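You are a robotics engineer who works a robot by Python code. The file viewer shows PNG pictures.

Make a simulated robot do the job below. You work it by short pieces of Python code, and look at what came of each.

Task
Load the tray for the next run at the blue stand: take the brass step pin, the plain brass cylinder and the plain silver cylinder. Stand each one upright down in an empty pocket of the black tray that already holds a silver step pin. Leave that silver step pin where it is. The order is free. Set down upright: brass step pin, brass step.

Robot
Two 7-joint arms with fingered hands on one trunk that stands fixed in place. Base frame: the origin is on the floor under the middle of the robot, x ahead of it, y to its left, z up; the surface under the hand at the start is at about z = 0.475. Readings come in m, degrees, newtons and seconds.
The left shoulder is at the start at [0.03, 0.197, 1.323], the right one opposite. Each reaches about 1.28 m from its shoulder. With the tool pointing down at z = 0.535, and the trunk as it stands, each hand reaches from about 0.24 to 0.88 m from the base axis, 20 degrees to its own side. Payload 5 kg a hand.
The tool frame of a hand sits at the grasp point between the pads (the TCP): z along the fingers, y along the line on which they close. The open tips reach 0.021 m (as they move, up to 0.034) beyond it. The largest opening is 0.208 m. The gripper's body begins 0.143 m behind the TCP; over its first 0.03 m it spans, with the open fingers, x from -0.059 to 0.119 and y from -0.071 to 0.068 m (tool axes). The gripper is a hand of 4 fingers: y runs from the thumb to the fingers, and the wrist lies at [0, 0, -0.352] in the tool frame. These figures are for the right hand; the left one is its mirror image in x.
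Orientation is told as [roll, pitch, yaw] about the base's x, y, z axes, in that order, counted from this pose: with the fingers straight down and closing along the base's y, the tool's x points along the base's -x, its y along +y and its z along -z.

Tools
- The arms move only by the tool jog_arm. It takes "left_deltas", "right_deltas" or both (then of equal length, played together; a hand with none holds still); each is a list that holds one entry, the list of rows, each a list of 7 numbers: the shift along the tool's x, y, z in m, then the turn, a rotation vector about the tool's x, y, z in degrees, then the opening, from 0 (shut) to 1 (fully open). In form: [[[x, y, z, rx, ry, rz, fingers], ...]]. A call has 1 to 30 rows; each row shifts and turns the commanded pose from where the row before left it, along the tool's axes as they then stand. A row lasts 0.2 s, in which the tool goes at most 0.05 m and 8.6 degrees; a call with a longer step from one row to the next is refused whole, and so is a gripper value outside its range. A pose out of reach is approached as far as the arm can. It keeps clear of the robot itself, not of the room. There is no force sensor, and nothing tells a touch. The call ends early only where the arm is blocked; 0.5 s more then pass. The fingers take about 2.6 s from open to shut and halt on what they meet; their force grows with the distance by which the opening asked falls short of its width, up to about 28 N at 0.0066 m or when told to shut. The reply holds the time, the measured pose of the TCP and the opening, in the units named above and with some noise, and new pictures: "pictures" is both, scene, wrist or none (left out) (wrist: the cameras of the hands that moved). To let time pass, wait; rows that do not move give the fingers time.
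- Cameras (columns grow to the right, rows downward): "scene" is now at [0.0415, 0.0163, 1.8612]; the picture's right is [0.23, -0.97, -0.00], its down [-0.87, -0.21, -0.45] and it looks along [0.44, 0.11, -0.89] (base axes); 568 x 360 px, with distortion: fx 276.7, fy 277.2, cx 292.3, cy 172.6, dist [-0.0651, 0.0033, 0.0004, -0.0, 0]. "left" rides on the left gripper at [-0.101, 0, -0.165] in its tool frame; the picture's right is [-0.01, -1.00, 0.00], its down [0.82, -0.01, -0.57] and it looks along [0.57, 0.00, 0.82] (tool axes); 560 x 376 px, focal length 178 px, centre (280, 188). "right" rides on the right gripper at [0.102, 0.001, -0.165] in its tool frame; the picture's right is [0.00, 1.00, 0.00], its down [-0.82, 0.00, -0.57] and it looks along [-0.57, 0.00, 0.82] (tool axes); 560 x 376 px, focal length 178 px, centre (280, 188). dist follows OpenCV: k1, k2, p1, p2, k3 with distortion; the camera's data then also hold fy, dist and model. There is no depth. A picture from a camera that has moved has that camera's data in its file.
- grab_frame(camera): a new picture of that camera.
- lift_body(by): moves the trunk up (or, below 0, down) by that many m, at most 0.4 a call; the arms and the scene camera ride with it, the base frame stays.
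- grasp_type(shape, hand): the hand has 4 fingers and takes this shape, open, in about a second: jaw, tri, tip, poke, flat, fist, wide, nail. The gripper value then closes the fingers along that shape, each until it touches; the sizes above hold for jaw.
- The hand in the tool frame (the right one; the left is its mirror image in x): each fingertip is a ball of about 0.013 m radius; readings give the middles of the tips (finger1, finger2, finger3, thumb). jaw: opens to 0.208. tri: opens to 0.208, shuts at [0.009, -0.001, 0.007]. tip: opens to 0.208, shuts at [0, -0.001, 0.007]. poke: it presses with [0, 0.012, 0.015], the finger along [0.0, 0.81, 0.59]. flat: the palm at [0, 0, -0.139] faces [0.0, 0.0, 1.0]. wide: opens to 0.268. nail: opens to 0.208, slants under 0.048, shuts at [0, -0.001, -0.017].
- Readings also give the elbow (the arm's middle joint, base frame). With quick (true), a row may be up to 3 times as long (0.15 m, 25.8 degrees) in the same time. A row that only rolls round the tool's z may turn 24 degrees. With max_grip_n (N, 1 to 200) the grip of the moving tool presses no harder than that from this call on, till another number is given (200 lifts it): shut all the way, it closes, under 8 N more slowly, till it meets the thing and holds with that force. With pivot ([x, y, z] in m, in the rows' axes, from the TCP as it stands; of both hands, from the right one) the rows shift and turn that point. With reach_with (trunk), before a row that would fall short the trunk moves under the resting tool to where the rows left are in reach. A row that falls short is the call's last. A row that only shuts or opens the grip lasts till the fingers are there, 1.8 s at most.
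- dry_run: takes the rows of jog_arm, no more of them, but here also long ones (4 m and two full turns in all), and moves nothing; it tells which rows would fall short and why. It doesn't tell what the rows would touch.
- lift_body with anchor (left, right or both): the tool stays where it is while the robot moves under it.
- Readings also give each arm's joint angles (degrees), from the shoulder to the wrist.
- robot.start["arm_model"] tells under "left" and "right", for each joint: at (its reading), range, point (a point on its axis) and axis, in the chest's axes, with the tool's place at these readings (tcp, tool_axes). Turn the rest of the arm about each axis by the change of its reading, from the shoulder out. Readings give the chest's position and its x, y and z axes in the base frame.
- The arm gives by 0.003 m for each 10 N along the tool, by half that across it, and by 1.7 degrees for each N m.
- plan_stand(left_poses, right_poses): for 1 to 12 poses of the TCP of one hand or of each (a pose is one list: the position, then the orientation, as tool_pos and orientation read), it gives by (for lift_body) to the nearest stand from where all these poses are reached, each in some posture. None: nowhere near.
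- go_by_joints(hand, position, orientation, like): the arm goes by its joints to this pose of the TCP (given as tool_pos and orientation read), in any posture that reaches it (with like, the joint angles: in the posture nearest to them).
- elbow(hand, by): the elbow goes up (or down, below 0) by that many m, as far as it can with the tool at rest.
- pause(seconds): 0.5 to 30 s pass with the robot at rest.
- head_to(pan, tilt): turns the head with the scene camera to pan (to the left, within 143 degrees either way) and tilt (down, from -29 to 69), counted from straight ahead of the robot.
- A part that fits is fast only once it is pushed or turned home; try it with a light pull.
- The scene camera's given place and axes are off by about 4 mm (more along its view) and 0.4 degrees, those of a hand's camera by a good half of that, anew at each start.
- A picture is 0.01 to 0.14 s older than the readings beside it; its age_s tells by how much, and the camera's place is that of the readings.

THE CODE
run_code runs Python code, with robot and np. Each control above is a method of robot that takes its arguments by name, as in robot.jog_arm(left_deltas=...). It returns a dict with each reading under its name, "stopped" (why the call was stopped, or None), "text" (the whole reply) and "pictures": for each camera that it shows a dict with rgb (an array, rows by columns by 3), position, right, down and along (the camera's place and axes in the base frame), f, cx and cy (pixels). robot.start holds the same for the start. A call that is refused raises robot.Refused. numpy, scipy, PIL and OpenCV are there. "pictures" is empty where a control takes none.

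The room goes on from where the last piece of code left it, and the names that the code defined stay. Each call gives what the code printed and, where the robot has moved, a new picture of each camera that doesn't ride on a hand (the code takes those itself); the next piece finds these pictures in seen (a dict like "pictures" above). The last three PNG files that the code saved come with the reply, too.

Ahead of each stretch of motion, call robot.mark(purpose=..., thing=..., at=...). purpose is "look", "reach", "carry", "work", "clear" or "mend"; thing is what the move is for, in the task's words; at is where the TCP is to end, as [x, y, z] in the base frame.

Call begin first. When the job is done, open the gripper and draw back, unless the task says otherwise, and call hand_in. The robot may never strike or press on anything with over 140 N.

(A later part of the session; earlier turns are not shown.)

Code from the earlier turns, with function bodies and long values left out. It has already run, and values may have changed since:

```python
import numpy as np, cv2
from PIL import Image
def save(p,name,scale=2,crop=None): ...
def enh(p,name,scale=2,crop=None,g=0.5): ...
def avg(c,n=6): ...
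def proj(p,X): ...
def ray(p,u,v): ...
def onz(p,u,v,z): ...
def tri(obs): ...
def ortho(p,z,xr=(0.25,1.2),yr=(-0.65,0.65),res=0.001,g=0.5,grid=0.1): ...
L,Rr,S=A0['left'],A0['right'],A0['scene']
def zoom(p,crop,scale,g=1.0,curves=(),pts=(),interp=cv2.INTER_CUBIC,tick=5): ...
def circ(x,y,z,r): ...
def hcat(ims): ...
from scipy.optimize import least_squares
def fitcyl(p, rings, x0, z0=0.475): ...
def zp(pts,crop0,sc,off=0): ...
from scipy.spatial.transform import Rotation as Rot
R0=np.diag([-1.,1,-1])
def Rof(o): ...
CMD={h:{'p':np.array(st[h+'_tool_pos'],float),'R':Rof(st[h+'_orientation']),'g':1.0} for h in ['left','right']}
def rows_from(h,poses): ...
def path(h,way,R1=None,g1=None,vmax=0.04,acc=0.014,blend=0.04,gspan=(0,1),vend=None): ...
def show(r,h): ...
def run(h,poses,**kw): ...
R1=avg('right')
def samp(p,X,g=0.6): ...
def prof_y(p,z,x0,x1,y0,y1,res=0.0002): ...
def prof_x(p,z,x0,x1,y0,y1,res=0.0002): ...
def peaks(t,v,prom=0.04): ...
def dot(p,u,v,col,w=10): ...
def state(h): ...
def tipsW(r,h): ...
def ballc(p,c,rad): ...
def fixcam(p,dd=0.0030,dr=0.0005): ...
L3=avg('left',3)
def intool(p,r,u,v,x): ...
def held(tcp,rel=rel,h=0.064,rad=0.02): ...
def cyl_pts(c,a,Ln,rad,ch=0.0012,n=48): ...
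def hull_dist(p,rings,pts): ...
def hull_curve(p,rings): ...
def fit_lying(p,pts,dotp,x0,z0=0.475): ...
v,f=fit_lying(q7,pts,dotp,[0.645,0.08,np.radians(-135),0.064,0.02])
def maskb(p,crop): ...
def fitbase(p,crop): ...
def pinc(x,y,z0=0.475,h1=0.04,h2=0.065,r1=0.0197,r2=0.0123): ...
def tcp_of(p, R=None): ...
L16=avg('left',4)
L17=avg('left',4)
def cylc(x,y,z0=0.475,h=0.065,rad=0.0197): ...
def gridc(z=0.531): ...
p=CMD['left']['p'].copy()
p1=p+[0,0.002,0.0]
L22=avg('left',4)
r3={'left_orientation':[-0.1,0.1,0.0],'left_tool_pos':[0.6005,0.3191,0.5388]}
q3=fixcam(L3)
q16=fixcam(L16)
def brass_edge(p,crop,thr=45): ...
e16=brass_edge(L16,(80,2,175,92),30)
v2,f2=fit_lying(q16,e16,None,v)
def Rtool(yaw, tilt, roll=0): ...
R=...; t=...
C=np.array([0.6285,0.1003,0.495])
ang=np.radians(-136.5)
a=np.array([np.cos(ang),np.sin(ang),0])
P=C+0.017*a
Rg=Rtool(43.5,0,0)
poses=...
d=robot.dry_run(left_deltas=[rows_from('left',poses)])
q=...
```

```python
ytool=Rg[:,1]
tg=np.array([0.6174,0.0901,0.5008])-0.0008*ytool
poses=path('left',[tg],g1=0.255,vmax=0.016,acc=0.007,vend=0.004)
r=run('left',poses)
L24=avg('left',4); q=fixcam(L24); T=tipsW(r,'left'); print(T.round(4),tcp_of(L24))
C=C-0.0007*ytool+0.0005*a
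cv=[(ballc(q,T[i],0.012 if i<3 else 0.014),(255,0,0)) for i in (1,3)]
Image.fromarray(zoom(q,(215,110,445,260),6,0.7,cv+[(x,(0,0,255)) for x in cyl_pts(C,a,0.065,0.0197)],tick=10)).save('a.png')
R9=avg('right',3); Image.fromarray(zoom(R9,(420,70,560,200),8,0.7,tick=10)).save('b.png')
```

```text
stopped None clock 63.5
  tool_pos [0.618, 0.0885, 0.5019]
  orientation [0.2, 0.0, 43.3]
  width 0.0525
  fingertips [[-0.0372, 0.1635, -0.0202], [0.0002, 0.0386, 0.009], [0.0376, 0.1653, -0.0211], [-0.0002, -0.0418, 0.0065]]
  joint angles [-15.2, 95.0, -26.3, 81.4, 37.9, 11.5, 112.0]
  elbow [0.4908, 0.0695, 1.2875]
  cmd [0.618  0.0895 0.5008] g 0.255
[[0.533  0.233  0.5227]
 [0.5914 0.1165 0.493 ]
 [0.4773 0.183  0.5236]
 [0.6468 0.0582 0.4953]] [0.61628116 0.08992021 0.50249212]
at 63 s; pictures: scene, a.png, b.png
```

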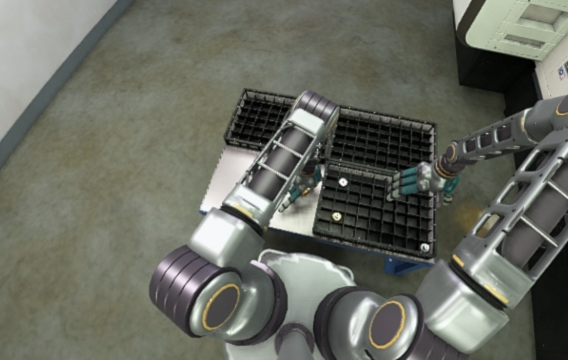

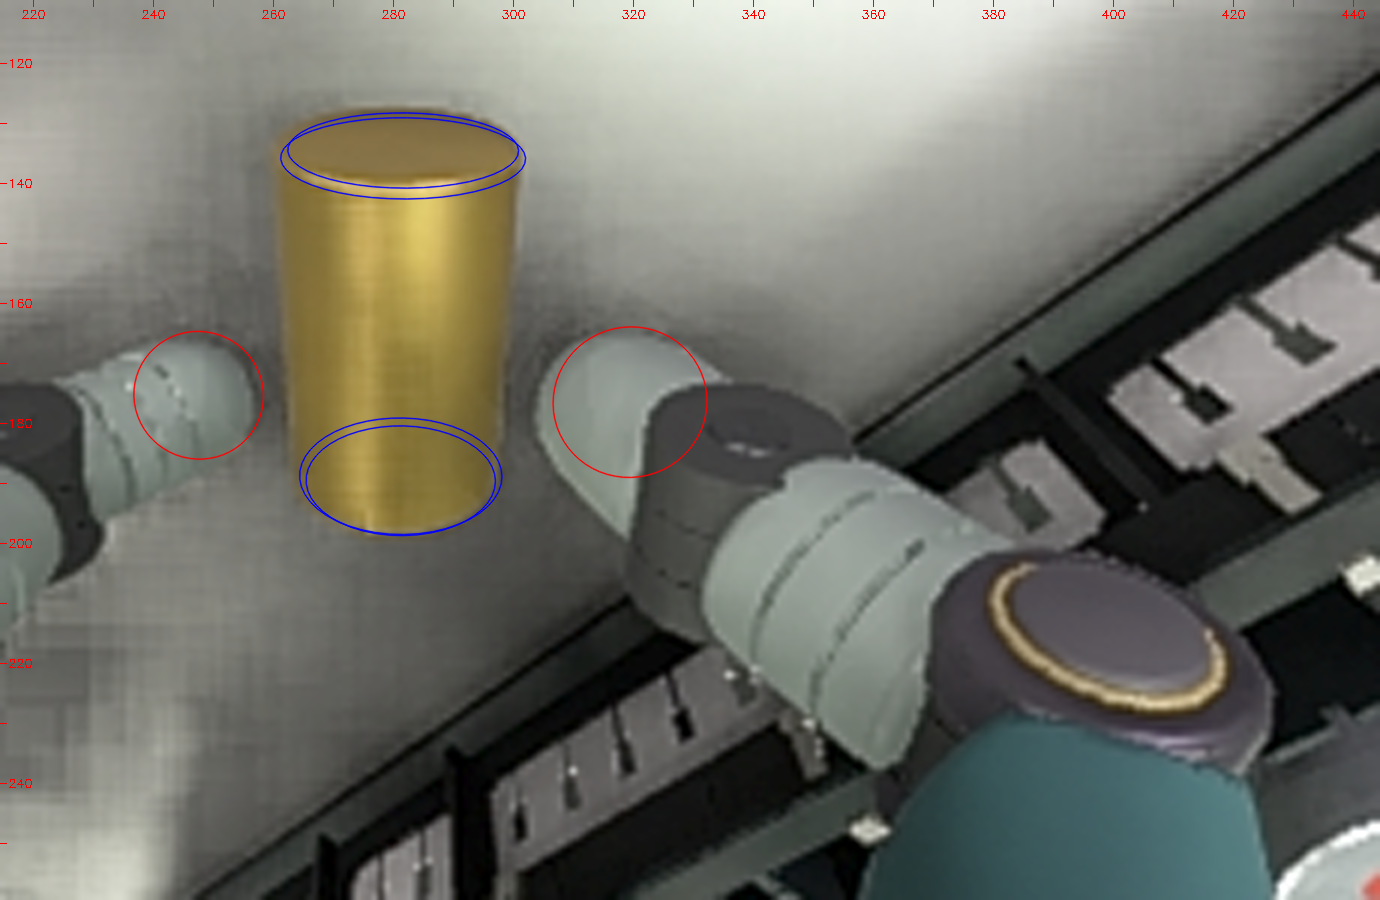

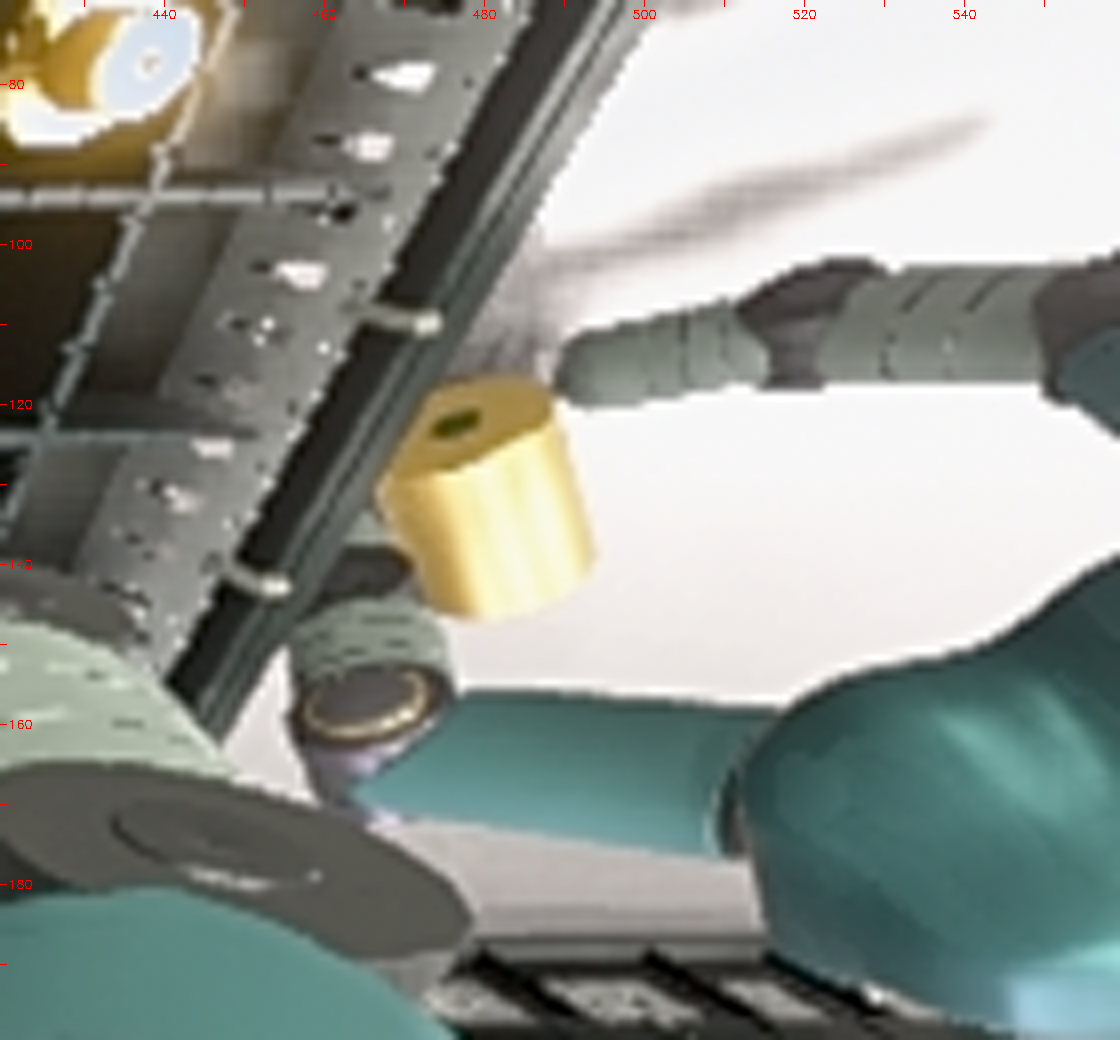

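```python
p=CMD['left']['p'].copy(); R=CMD['left']['R']
r=run('left',[(p,R,0.0),(p,R,0.0),(p,R,0.0),(p,R,0.0),(p,R,0.0)],max_grip_n=12)
L25=avg('left',4); q=fixcam(L25); T=tipsW(r,'left'); print(T.round(4),tcp_of(L25))
cv=[(ballc(q,T[i],0.012 if i<3 else 0.014),(255,0,0)) for i in (1,3)]
Image.fromarray(zoom(q,(220,115,345,220),10,0.8,cv+[(x,(0,0,255)) for x in cyl_pts(C,a,0.065,0.0197)],tick=10)).save('a.png')
```

```text
stopped None clock 65.8
  tool_pos [0.618, 0.0886, 0.5017]
  orientation [0.1, 0.1, 43.4]
  width 0.0361
  fingertips [[-0.0371, 0.1253, 0.0059], [-0.0001, 0.029, 0.0083], [0.0366, 0.128, 0.0054], [-0.0002, -0.0329, 0.0052]]
  joint angles [-15.2, 95.0, -26.3, 81.4, 37.9, 11.3, 111.9]
  elbow [0.4908, 0.0695, 1.2875]
  cmd [0.618  0.0895 0.5008] g 0.0
[[0.5588 0.2051 0.496 ]
 [0.5981 0.1097 0.4935]
 [0.5034 0.1565 0.4966]
 [0.6407 0.0648 0.4964]] [0.61621829 0.08996455 0.5022578 ]
at 66 s; pictures: scene, a.png
```

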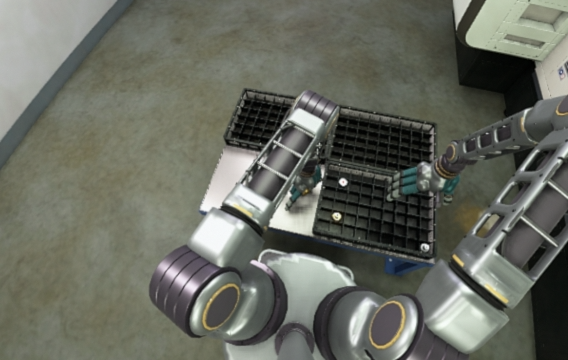

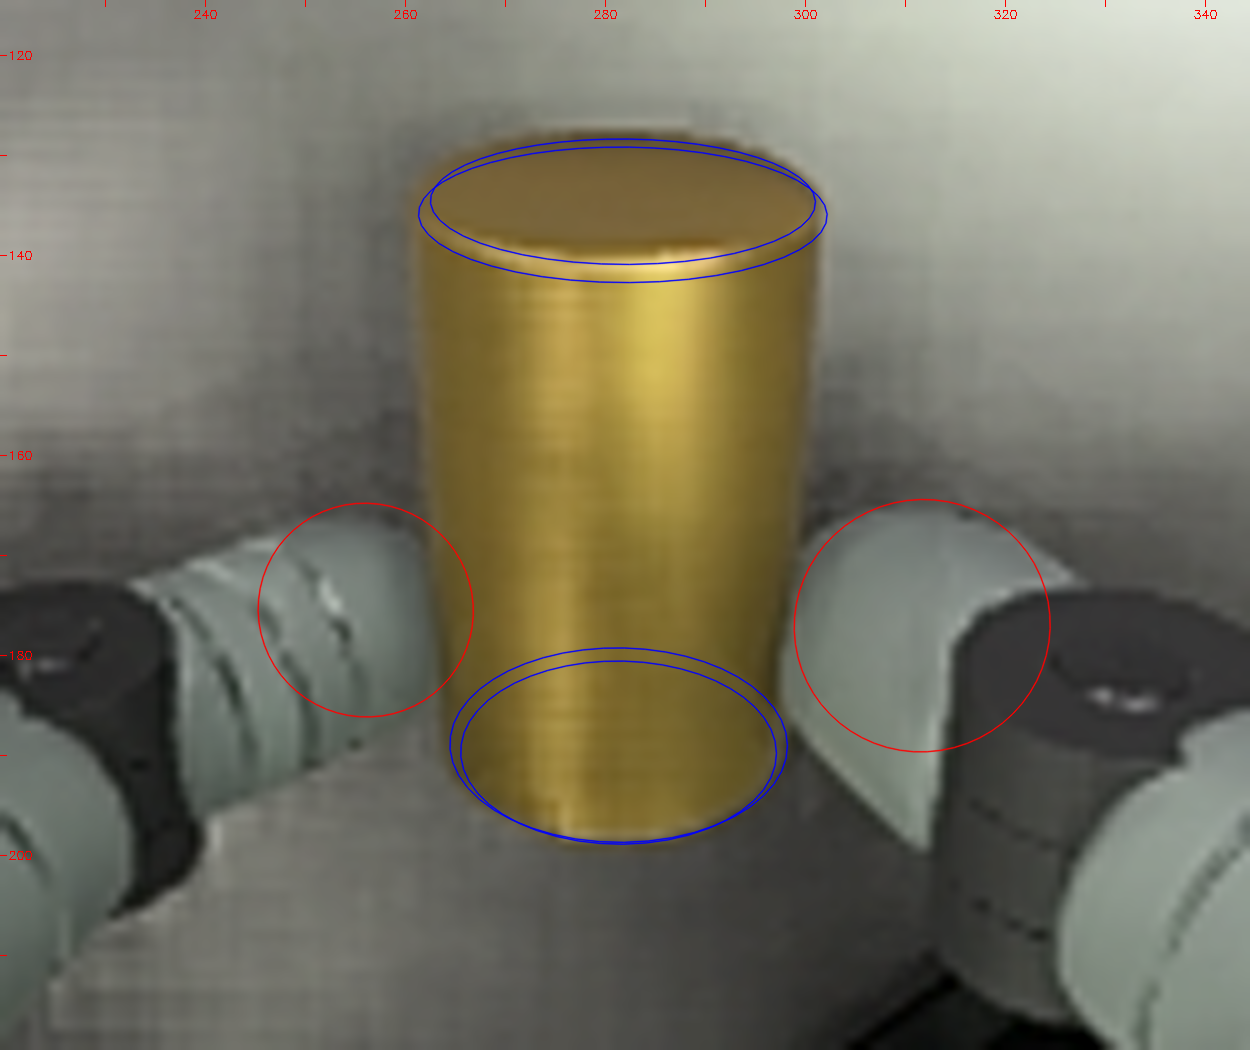

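```python
pin_t=np.array([0,-0.002,0.0068]); ell=0.0485; rr=0.0197
P0c=CMD['left']['p']+CMD['left']['R']@pin_t
def arc(e,tilt,dz=0,shift=np.zeros(3)):
    e=np.radians(e); dP=(ell*np.cos(e)-rr*np.sin(e)-ell)*a+np.array([0,0,ell*np.sin(e)+rr*np.cos(e)-rr+dz])+shift
    R=Rtool(43.5,tilt,0); return (P0c+dP-R@pin_t,R,0.0)
poses=[arc(e,-e*0.3) for e in [2,6,12,19,26,32,37,40]]
robot.mark(purpose='mend',thing='plain brass cylinder',at=[float(x) for x in arc(90,-25)[0]])
r=run('left',poses)
L26=avg('left',4); q=fixcam(L26); T=tipsW(r,'left'); t=tcp_of(L26); print(T.round(4),t)
Pw=t+CMD['left']['R']@pin_t
def cyl_at(Pw,e):
    e=np.radians(e); ax=np.cos(e)*a+np.array([0,0,np.sin(e)]); return cyl_pts(Pw-ax*(ell-0.0325),ax,0.065,0.0197)
Image.fromarray(hcat([zoom(q,(240,115,325,220),8,0.8,[(x,(0,0,255)) for x in cyl_at(Pw,e)],tick=10) for e in (40,12)])).save('a.png')
R10=avg('right',3); Image.fromarray(zoom(R10,(440,80,560,190),9,0.7,[(x,(0,0,255)) for x in cyl_at(Pw,40)],tick=10)).save('b.png')
```

```text
stopped None clock 67.8
  tool_pos [0.6352, 0.1062, 0.5316]
  orientation [0.1, 12.3, 43.1]
  width 0.0357
  fingertips [[-0.0371, 0.1253, 0.0059], [-0.0001, 0.029, 0.0083], [0.0373, 0.124, 0.0058], [-0.0002, -0.0329, 0.0052]]
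  joint angles [-7.2, 91.9, -25.7, 72.8, 31.9, 29.5, 110.6]
  elbow [0.5063, 0.1383, 1.2851]
  cmd [0.6364 0.107  0.5272] g 0.0
[[0.5752 0.2216 0.5181]
 [0.6142 0.1263 0.5235]
 [0.523  0.171  0.5341]
 [0.657  0.0816 0.5264]] [0.63471354 0.10703248 0.53062546]
at 68 s; pictures: scene, a.png, b.png
```

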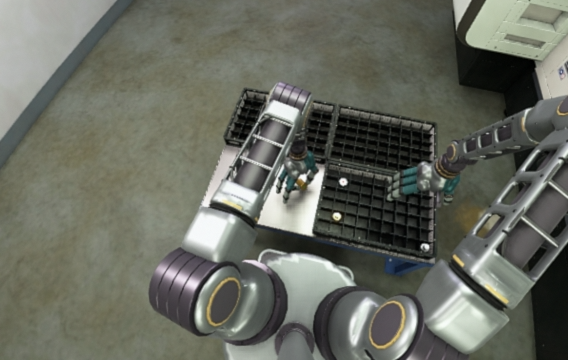

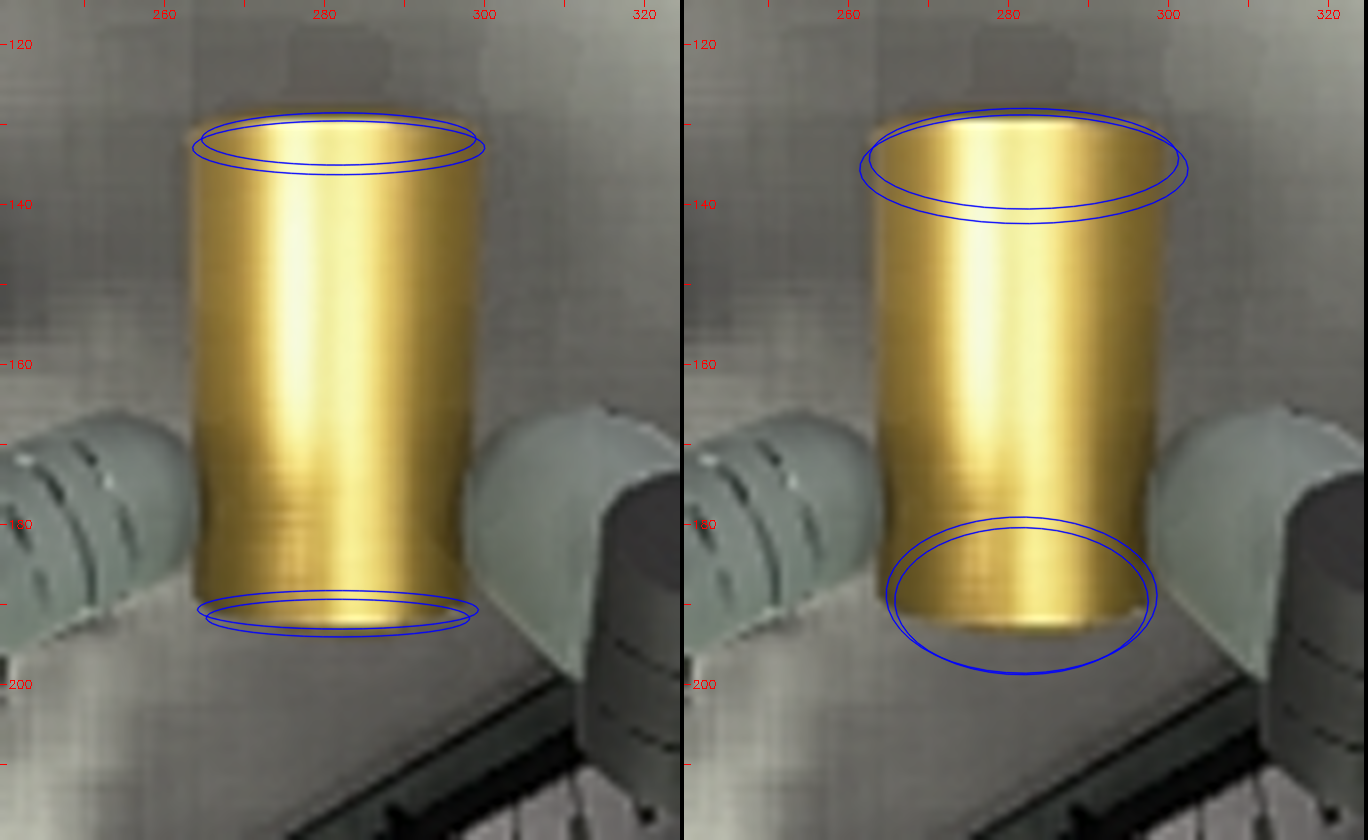

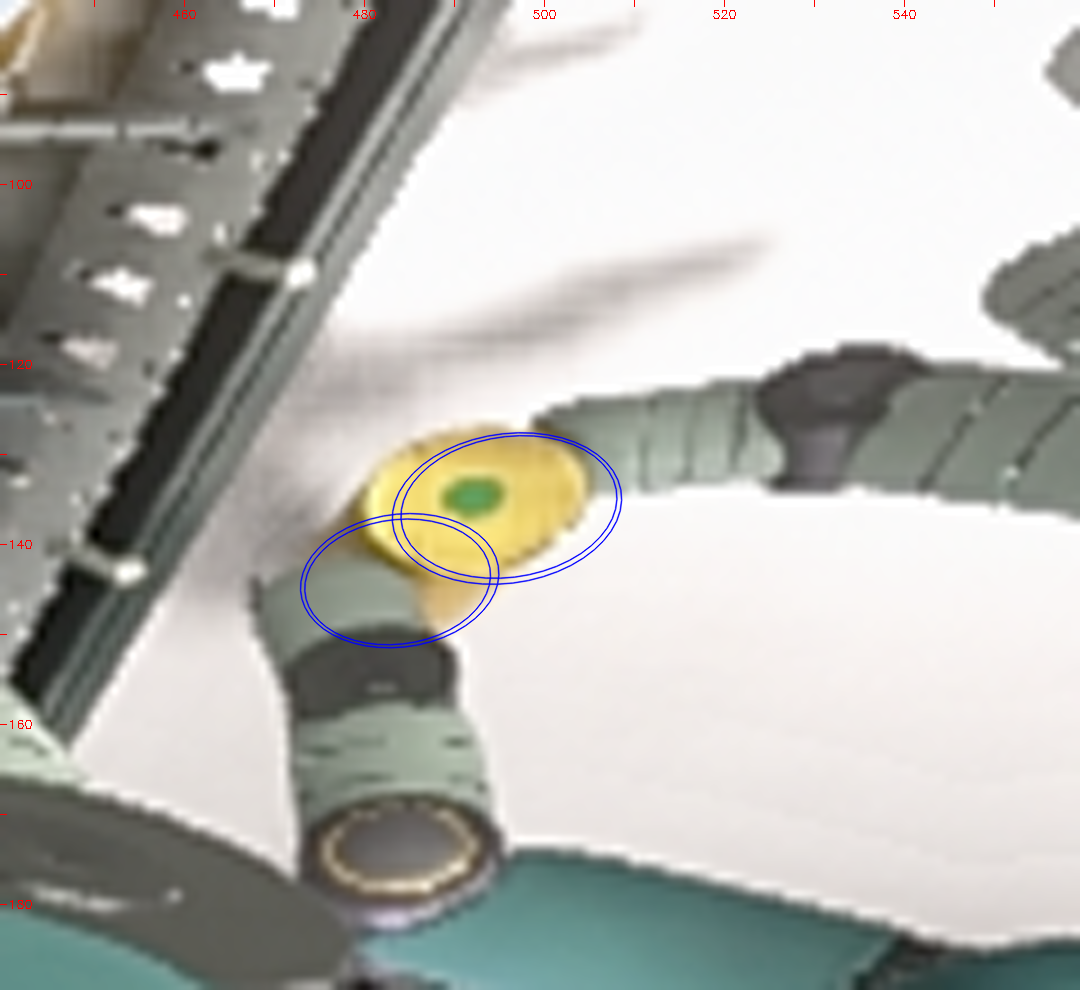

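```python
def rcam(p):
    q=dict(p)
    for k in ['position','right','down','along']: q[k]=R1[k]
    return q
# right camera's pixel offset, from the dot while the cylinder lay
dR0=dot(R9,476,122,'g',4); offR=np.array(dR0)-proj(rcam(R9),C-0.0007*a+a*0.0325+[0,0,-0.0003]); print('offR',offR)
def fit_tilt(pl,edge,pr,dotr,x0,dotl=None):
    def model(v):
        e=v[3]; ax=np.cos(e)*a+np.array([0,0,np.sin(e)])+v[4]*ytool; ax/=np.linalg.norm(ax); return v[:3],ax
    def res(v):
        cc,ax=model(v); out=list(hull_dist(pl,cyl_pts(cc,ax,0.065,0.0199),edge))
        if pr is not None: out+=list(proj(pr,cc+ax*0.0325)+offR-dotr)
        if dotl is not None: out+=list(3*(proj(pl,cc+ax*0.0325)-dotl))
        return out
    s=least_squares(res,x0,x_scale=[1e-3]*3+[.02,.02],loss='soft_l1',f_scale=0.5); cc,ax=model(s.x)
    return cc,ax,np.degrees(s.x[3]),np.abs(s.fun).max()
e26=brass_edge(L26,(255,120,310,200),35)
cc,ax,e,err=fit_tilt(q,e26,rcam(R10),np.array(dot(R10,492,134,'g',4)),list(Pw)+[0.7,0])
print(cc.round(4),ax.round(3),e,err,'lowest',np.vstack(cyl_pts(cc,ax,0.065,0.0199))[:,2].min().round(4))
d=Pw-cc; print('pinch along axis from middle',d@ax,'off axis',d-(d@ax)*ax)
Image.fromarray(zoom(q,(240,115,325,220),10,0.8,[(x,(0,0,255)) for x in cyl_pts(cc,ax,0.065,0.0199)],tick=10)).save('a.png')
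```

```text
offR [-0.82371969 -1.20835404]
[0.6435 0.113  0.511 ] [-0.566 -0.565  0.6  ] 36.889837682787125 1.8624859617609104 lowest 0.4763
pinch along axis from middle 0.01729172753615194 off axis [0.00134881 0.0013708  0.00256299]
at 68 s; pictures: a.png
```

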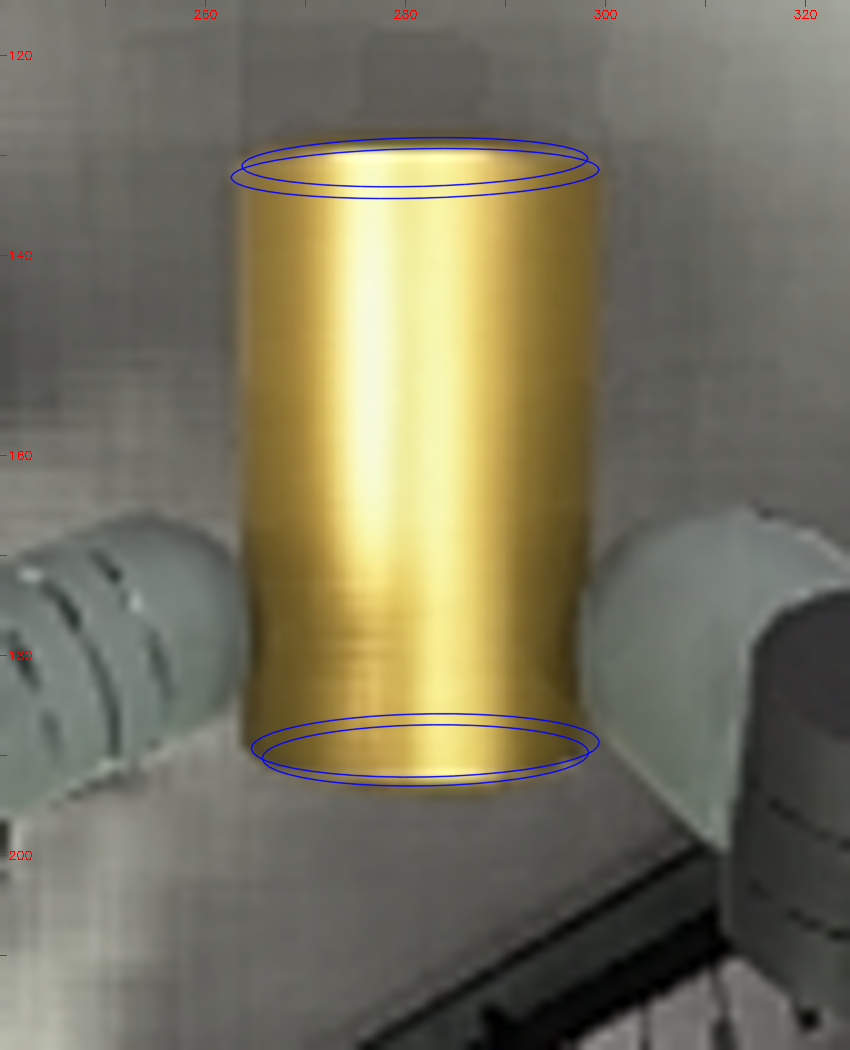

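```python
P1c=CMD['left']['p']+CMD['left']['R']@pin_t; D=0.0548; b0=61.7
def arc2(b,tilt,dz=0,sh=0):
    dP=D*(np.cos(np.radians(b))-np.cos(np.radians(b0)))*a+np.array([0,0,D*(np.sin(np.radians(b))-np.sin(np.radians(b0)))+dz])+sh*ytool
    R=Rtool(43.5,tilt,0); return (P1c+dP-R@pin_t,R,0.0)
for tl in (-30,-34,-38):
    d=robot.dry_run(left_deltas=[rows_from('left',[arc2(95,tl*0.85),arc2(118,tl)])]); print(tl,d['text'].split('\n')[0])
```

```text
-30 every row is in reach
-34 left hand would fall short: row 2 (row 2: the arm is stretched; short by 0.006 m and 1.0 degrees; the last pose is in reach with the trunk moved by -0.05 m; with reach_with the robot looks for a place from which the rows are in reach)
-38 left hand would fall short: row 2 (row 2: the arm is stretched; short by 0.017 m and 4.0 degrees; the last pose is in reach with the trunk moved by -0.1 m; with reach_with the robot looks for a place from which the rows are in reach)
at 68 s; pictures: scene
```

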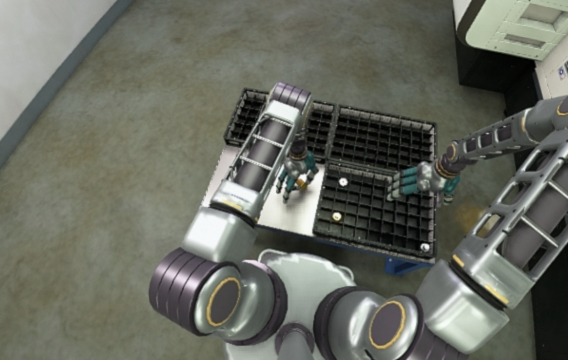

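```python
poses=[arc2(b,-12-17*(b-b0)/(95-b0),dz=-0.0005*(b-b0)/33) for b in [64,68,74,80,86,91,94,95]]
r=run('left',poses)
L27=avg('left',4); q=fixcam(L27); T=tipsW(r,'left'); t=tcp_of(L27); print(T.round(4),t)
Pw=t+CMD['left']['R']@pin_t
R11=avg('right',3)
e27=brass_edge(L27,(255,120,310,205),35)
cc,ax,e,err=fit_tilt(q,e27,rcam(R11),np.array(dot(R11,*(proj(rcam(R11),Pw+[0,0,0.014]+0.008*a)),'g',6)),list(Pw-[0,0,0.017])+[1.2,0])
print(cc.round(4),ax.round(3),e,err,'lowest',np.vstack(cyl_pts(cc,ax,0.065,0.0199))[:,2].min().round(4))
d=Pw-cc; print('pinch along axis from middle',d@ax,'off axis',d-(d@ax)*ax)
cv=[(x,(0,0,255)) for x in cyl_pts(cc,ax,0.065,0.0199)]
Image.fromarray(hcat([zoom(q,(240,115,325,220),8,0.8,cv,tick=10),zoom(rcam(R11),(455,105,545,195),8,0.8,cv,tick=10)])).save('a.png')
```

```text
stopped None clock 69.6
  tool_pos [0.6594, 0.1285, 0.5368]
  orientation [0.5, 29.2, 43.5]
  width 0.0352
  fingertips [[-0.0371, 0.1253, 0.0059], [-0.0001, 0.029, 0.0083], [0.0373, 0.124, 0.0058], [-0.0002, -0.0329, 0.0052]]
  joint angles [5.2, 100.6, -26.6, 42.6, 28.6, 61.7, 112.6]
  elbow [0.4874, 0.2085, 1.1836]
  cmd [0.6601 0.1295 0.5324] g 0.0
[[0.5949 0.2401 0.5145]
 [0.6366 0.1469 0.5297]
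 [0.5487 0.1945 0.5509]
 [0.6802 0.1029 0.5319]] [0.65758859 0.12927866 0.53763766]
[0.6572 0.1264 0.5126] [-0.238 -0.202  0.95 ] 71.84730688126372 1.491702530163792 lowest 0.4759
pinch along axis from middle 0.01848807006278107 off axis [0.00376904 0.00284591 0.00154819]
at 70 s; pictures: scene, a.png
```

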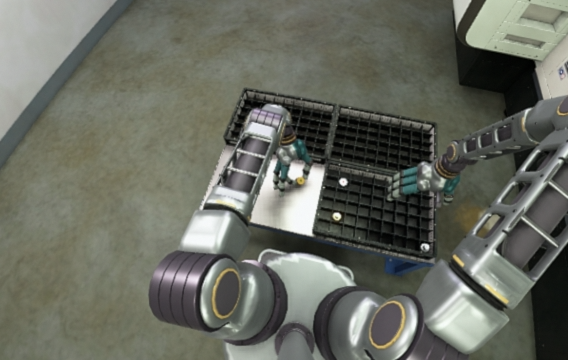

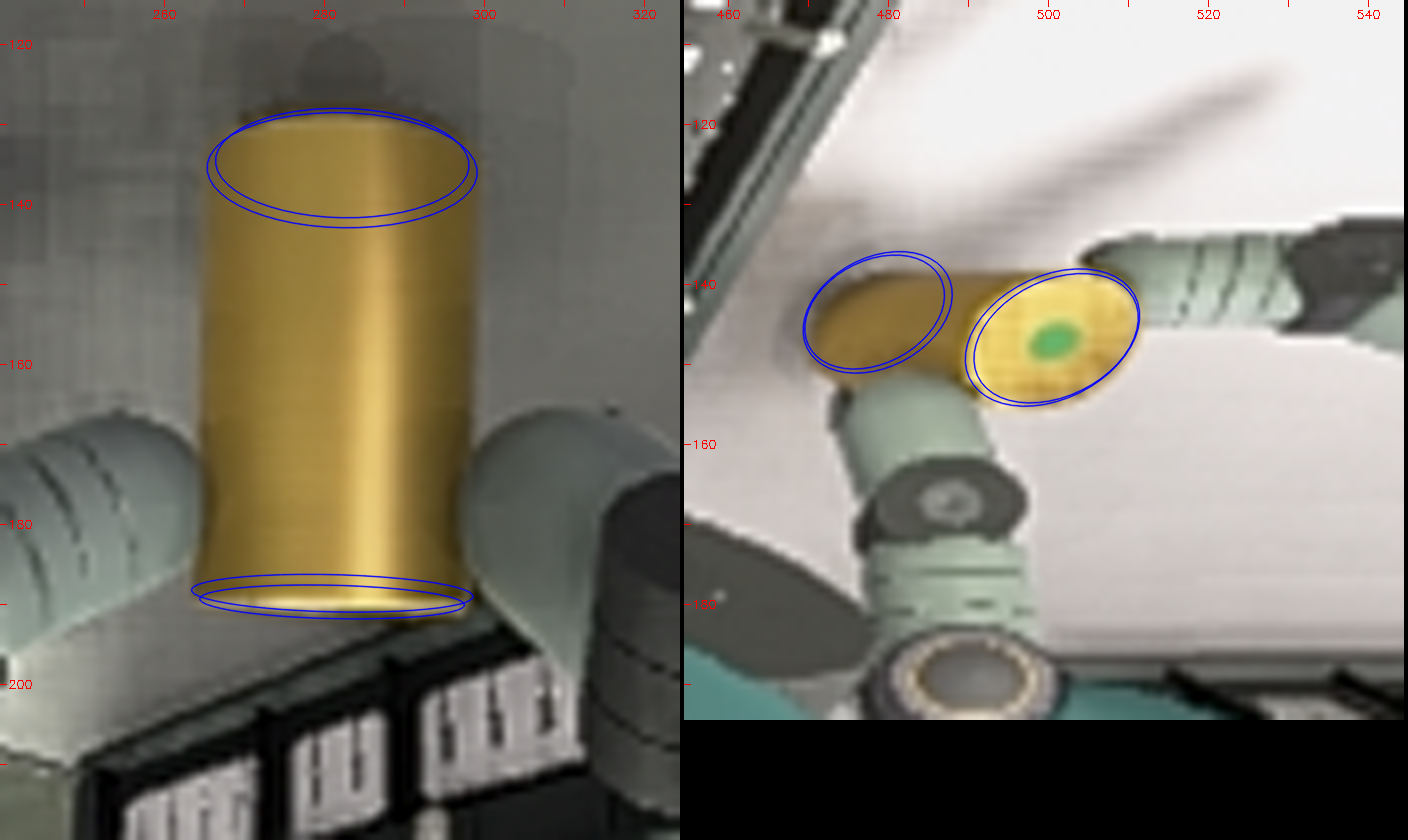

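```python
p=CMD['left']['p'].copy(); R=CMD['left']['R']
poses=[(p-a*0.021*f+[0,0,-0.0048*(0.35*f+0.65*f*f)],R,0.0) for f in [0.1,0.3,0.55,0.78,0.93,1.0]]
r=run('left',poses)
L28=avg('left',4); q=fixcam(L28); T=tipsW(r,'left'); t=tcp_of(L28); print(T.round(4),t)
Pw=t+CMD['left']['R']@pin_t
R12=avg('right',3)
e28=brass_edge(L28,(255,120,310,205),35)
cc,ax,e,err=fit_tilt(q,e28,rcam(R12),np.array(dot(R12,*(proj(rcam(R12),Pw+[0,0,0.014]+0.006*a)),'g',6)),list(Pw-[0,0,0.017])+[1.5,0])
print(cc.round(4),ax.round(3),e,err,'lowest',np.vstack(cyl_pts(cc,ax,0.065,0.0199))[:,2].min().round(4))
d=Pw-cc; print('pinch along axis from middle',d@ax,'off axis',d-(d@ax)*ax)
cv=[(x,(0,0,255)) for x in cyl_pts(cc,ax,0.065,0.0199)]
Image.fromarray(hcat([zoom(q,(240,115,325,220),8,0.8,cv,tick=10),zoom(rcam(R12),(455,105,545,195),8,0.8,cv,tick=10)])).save('a.png')
```

```text
stopped None clock 71.0
  tool_pos [0.6747, 0.1445, 0.5319]
  orientation [0.3, 29.0, 43.6]
  width 0.0353
  fingertips [[-0.0371, 0.1253, 0.0059], [0.0005, 0.028, 0.0083], [0.0373, 0.124, 0.0058], [-0.0002, -0.0329, 0.0052]]
  joint angles [7.8, 103.8, -27.5, 34.0, 27.8, 66.0, 114.2]
  elbow [0.477, 0.2213, 1.152]
  cmd [0.6753 0.1439 0.5276] g 0.0
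[[0.6099 0.2559 0.5093]
 [0.6522 0.1618 0.525 ]
 [0.5637 0.2101 0.5455]
 [0.6956 0.119  0.5271]] [0.6747983  0.1440283  0.53206241]
[0.6707 0.1372 0.5102] [0.064 0.088 0.994] 96.16489800300967 1.1304289968664705 lowest 0.4759
pinch along axis from middle 0.0162600246476164 off axis [ 0.00200853  0.00168061 -0.00027903]
at 71 s; pictures: scene, a.png
```

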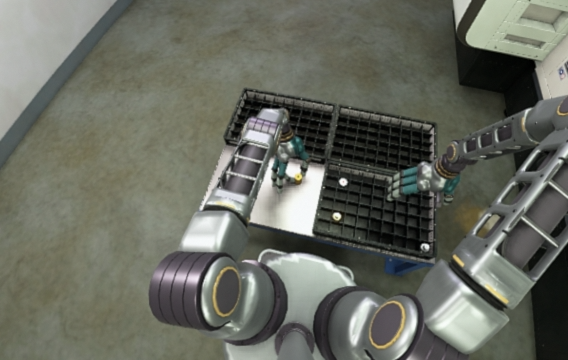

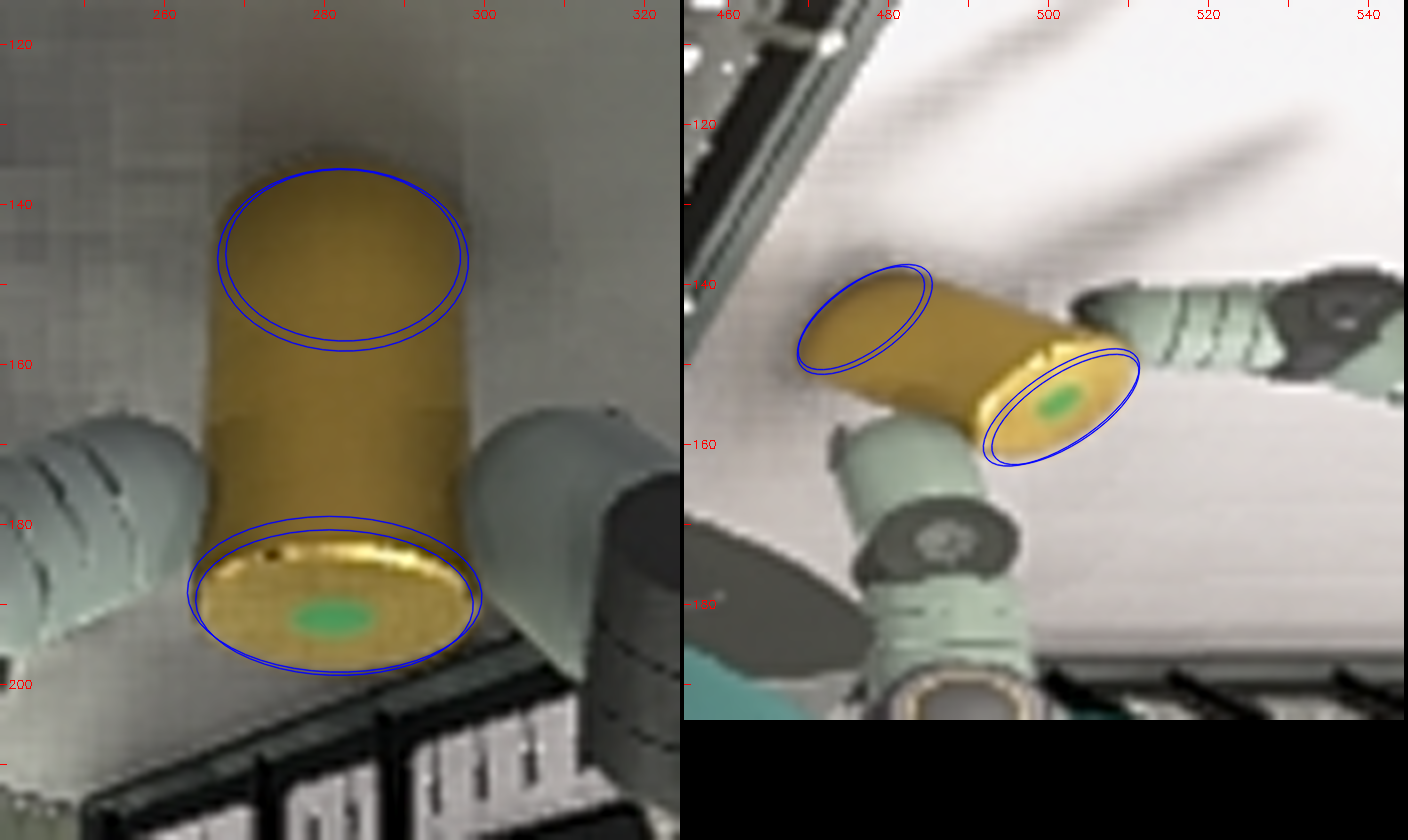

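```python
r0={'left_orientation':[0,0,0.1],'left_tool_pos':[0.6255,0.3780,0.7437]}
for nm,u,w,x in [('ip',406,182,-0.017),('ip out',426,186,-0.017),('mp',417,221,-0.02),('mp out',446,238,-0.02)]:
    print(nm,intool(fixcam(L),r0,u,w,x))
print('far rim edge',onz(q:=fixcam(L17),280,94.5,0.545),onz(q,280,94.5,0.552),onz(q,450,96,0.552))
q=fixcam(L28); gd=dot(L28,281,192,'g',8); print(onz(q,*gd,0.540), tri([(q,*gd),(rcam(R12),*(np.array(dot(R12,501,154,'g',4))-offR))]))
```

```text
ip [-0.017  -0.1125 -0.0291]
ip out [-0.017  -0.1262 -0.0355]
mp [-0.02   -0.0886 -0.0804]
mp out [-0.02   -0.0969 -0.0942]
far rim edge [0.80182104 0.30083468 0.545     ] [0.80270025 0.30030244 0.552     ] [0.80339525 0.14200331 0.552     ]
[0.66652766 0.13421908 0.54      ] (array([0.67253804, 0.13968647, 0.54365542]), [array([ 0.2, -0.1]), array([ 0.2, -0.1])])
at 71 s; pictures: none, as the robot has not moved
```

```python
robot.mark(purpose='reach',thing='plain brass cylinder',at=[0.670,0.137,0.537])
p=CMD['left']['p'].copy(); R=CMD['left']['R']
Rj=Rtool(43.5,0,4.2)
first=[(p,R,0.30)]
save_cmd=dict(CMD['left']); CMD['left']={'p':p,'R':R,'g':0.30}
tg=np.array([0.6712,0.1378,0.5350])
rv=Rot.from_matrix(R.T@Rj).as_rotvec()
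rest=[(p+(tg-p)*f,R@Rot.from_rotvec(rv*f).as_matrix(),0.32+0.5*f) for f in [0.07,0.22,0.42,0.62,0.8,0.93,1.0]]
CMD['left']=save_cmd
r=run('left',first+rest)
r=robot.grasp_type(shape='jaw',hand='left'); CMD['left']['g']=1.0; show(r,'left')
L29=avg('left',4); q=fixcam(L29); t=tcp_of(L29); print(t)
gd2=dot(L29,281,182,'g',12); X=onz(q,*gd2,0.540); print(gd2,X)
Image.fromarray(zoom(q,(220,125,345,220),10,0.9,cylc(X[0],X[1]))).save('a.png')
enh(L29,'l.png',2,None,0.8)
```

```text
stopped None clock 74.3
  tool_pos [0.6701, 0.137, 0.5371]
  orientation [4.2, -0.2, 43.6]
  width 0.1519
  fingertips [[-0.0367, 0.1641, -0.0192], [0.001, 0.0942, 0.009], [0.0374, 0.164, -0.0189], [0.0005, -0.0945, 0.0064]]
  joint angles [-15.8, 94.3, -33.0, 74.4, 30.1, 23.2, 120.8]
  elbow [0.4919, 0.0741, 1.2884]
  cmd [0.6712 0.1378 0.535 ] g 0.82
stopped None clock 75.2
  tool_pos [0.6699, 0.1368, 0.537]
  orientation [4.2, -0.1, 43.6]
  width 0.2079
  fingertips [[-0.0369, 0.1186, 0.0084], [0.0003, 0.1167, 0.0082], [0.0369, 0.1187, 0.0077], [0.0001, -0.1175, 0.0058]]
  joint angles [-15.8, 94.3, -33.0, 74.4, 30.1, 23.2, 120.8]
  elbow [0.4919, 0.0741, 1.2884]
  cmd [0.6712 0.1378 0.535 ] g 1.0
[0.66909167 0.13651543 0.53775351]
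(np.float64(280.3352505725089), np.float64(182.61053416413696)) [0.66833293 0.13495614 0.54      ]
at 75 s; pictures: scene, a.png, l.png
```

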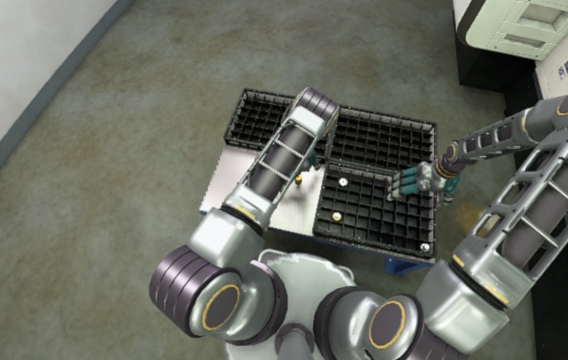

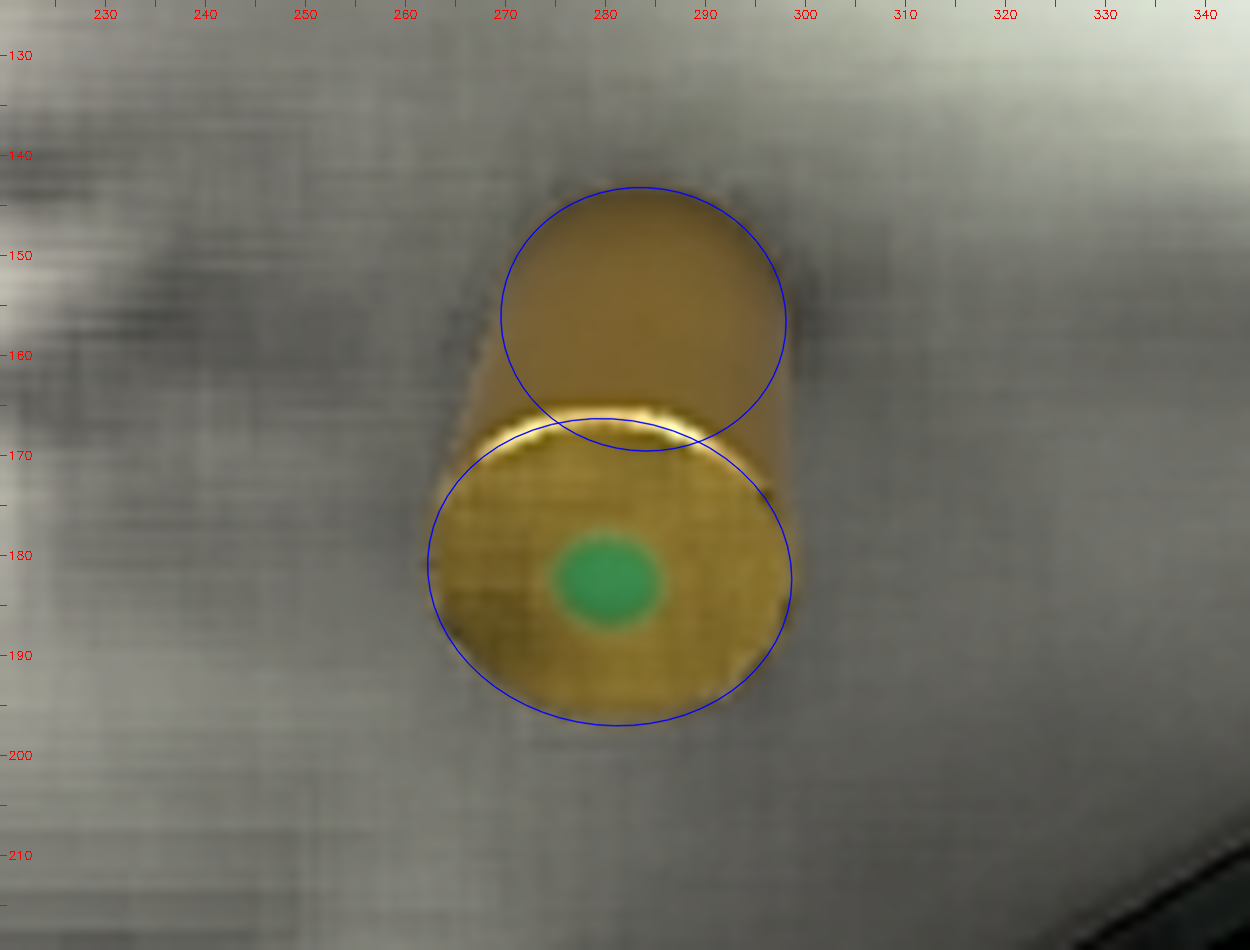

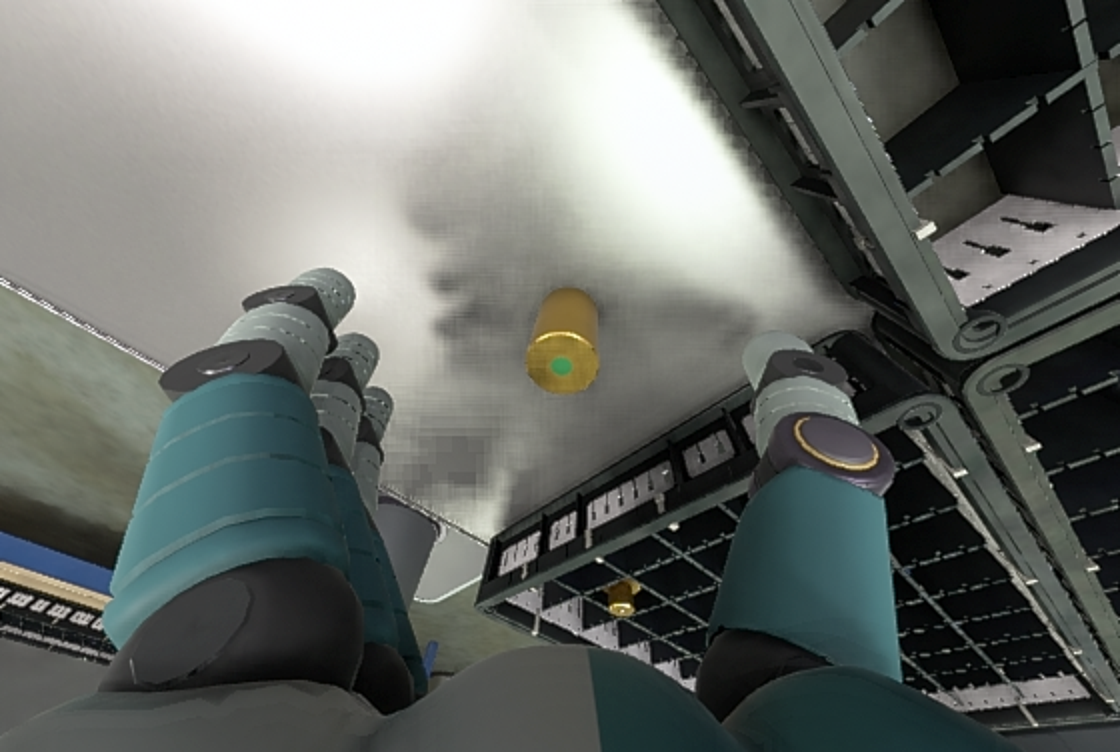

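```python
R=CMD['left']['R']; p=CMD['left']['p']+0.0013*a-0.0008*ytool+[0,0,-0.0006]
r=run('left',[(p,R,0.27),(p,R,0.27),(p,R,0.0),(p,R,0.0),(p,R,0.0),(p,R,0.0)],max_grip_n=200)
for i in range(2):
    if r['left_fingertips'][0][1]>0.002:
        r=robot.pause(seconds=1.2); show(r,'left')
L30=avg('left',4); q=fixcam(L30); T=tipsW(r,'left'); print(T.round(4),tcp_of(L30)); print(dot(L30,275,182,'g',12))
Image.fromarray(zoom(q,(220,125,345,220),10,0.9,cylc(X[0],X[1]))).save('a.png')
```

```text
stopped None clock 81.9
  tool_pos [0.6705, 0.1357, 0.5366]
  orientation [4.3, -0.1, 43.6]
  width 0.029
  fingertips [[-0.0371, 0.0188, 0.0084], [-0.0008, 0.0322, 0.0089], [0.0373, 0.02, 0.009], [-0.0001, -0.0347, 0.0065]]
  joint angles [-15.9, 94.4, -33.0, 74.2, 30.1, 23.3, 120.9]
  elbow [0.4938, 0.0718, 1.2892]
  cmd [0.6708 0.1363 0.5344] g 0.0
stopped None clock 83.1
  tool_pos [0.6706, 0.1355, 0.5367]
  orientation [4.3, -0.2, 43.6]
  width 0.0208
  fingertips [[-0.0369, -0.0007, 0.0034], [0.0001, 0.0361, 0.0105], [0.0371, 0.0006, 0.0029], [-0.0003, -0.0266, 0.0042]]
  joint angles [-16.0, 94.4, -33.1, 74.2, 30.1, 23.3, 121.0]
  elbow [0.49, 0.0716, 1.292]
  cmd [0.6708 0.1363 0.5344] g 0.0
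[[0.6976 0.1606 0.5334]
 [0.6452 0.1621 0.5289]
 [0.6432 0.1105 0.5337]
 [0.6889 0.1167 0.5305]] [0.66972516 0.1362232  0.53691205]
(np.float64(273.0279574938822), np.float64(182.73403506419496))
at 83 s; pictures: scene, a.png
```

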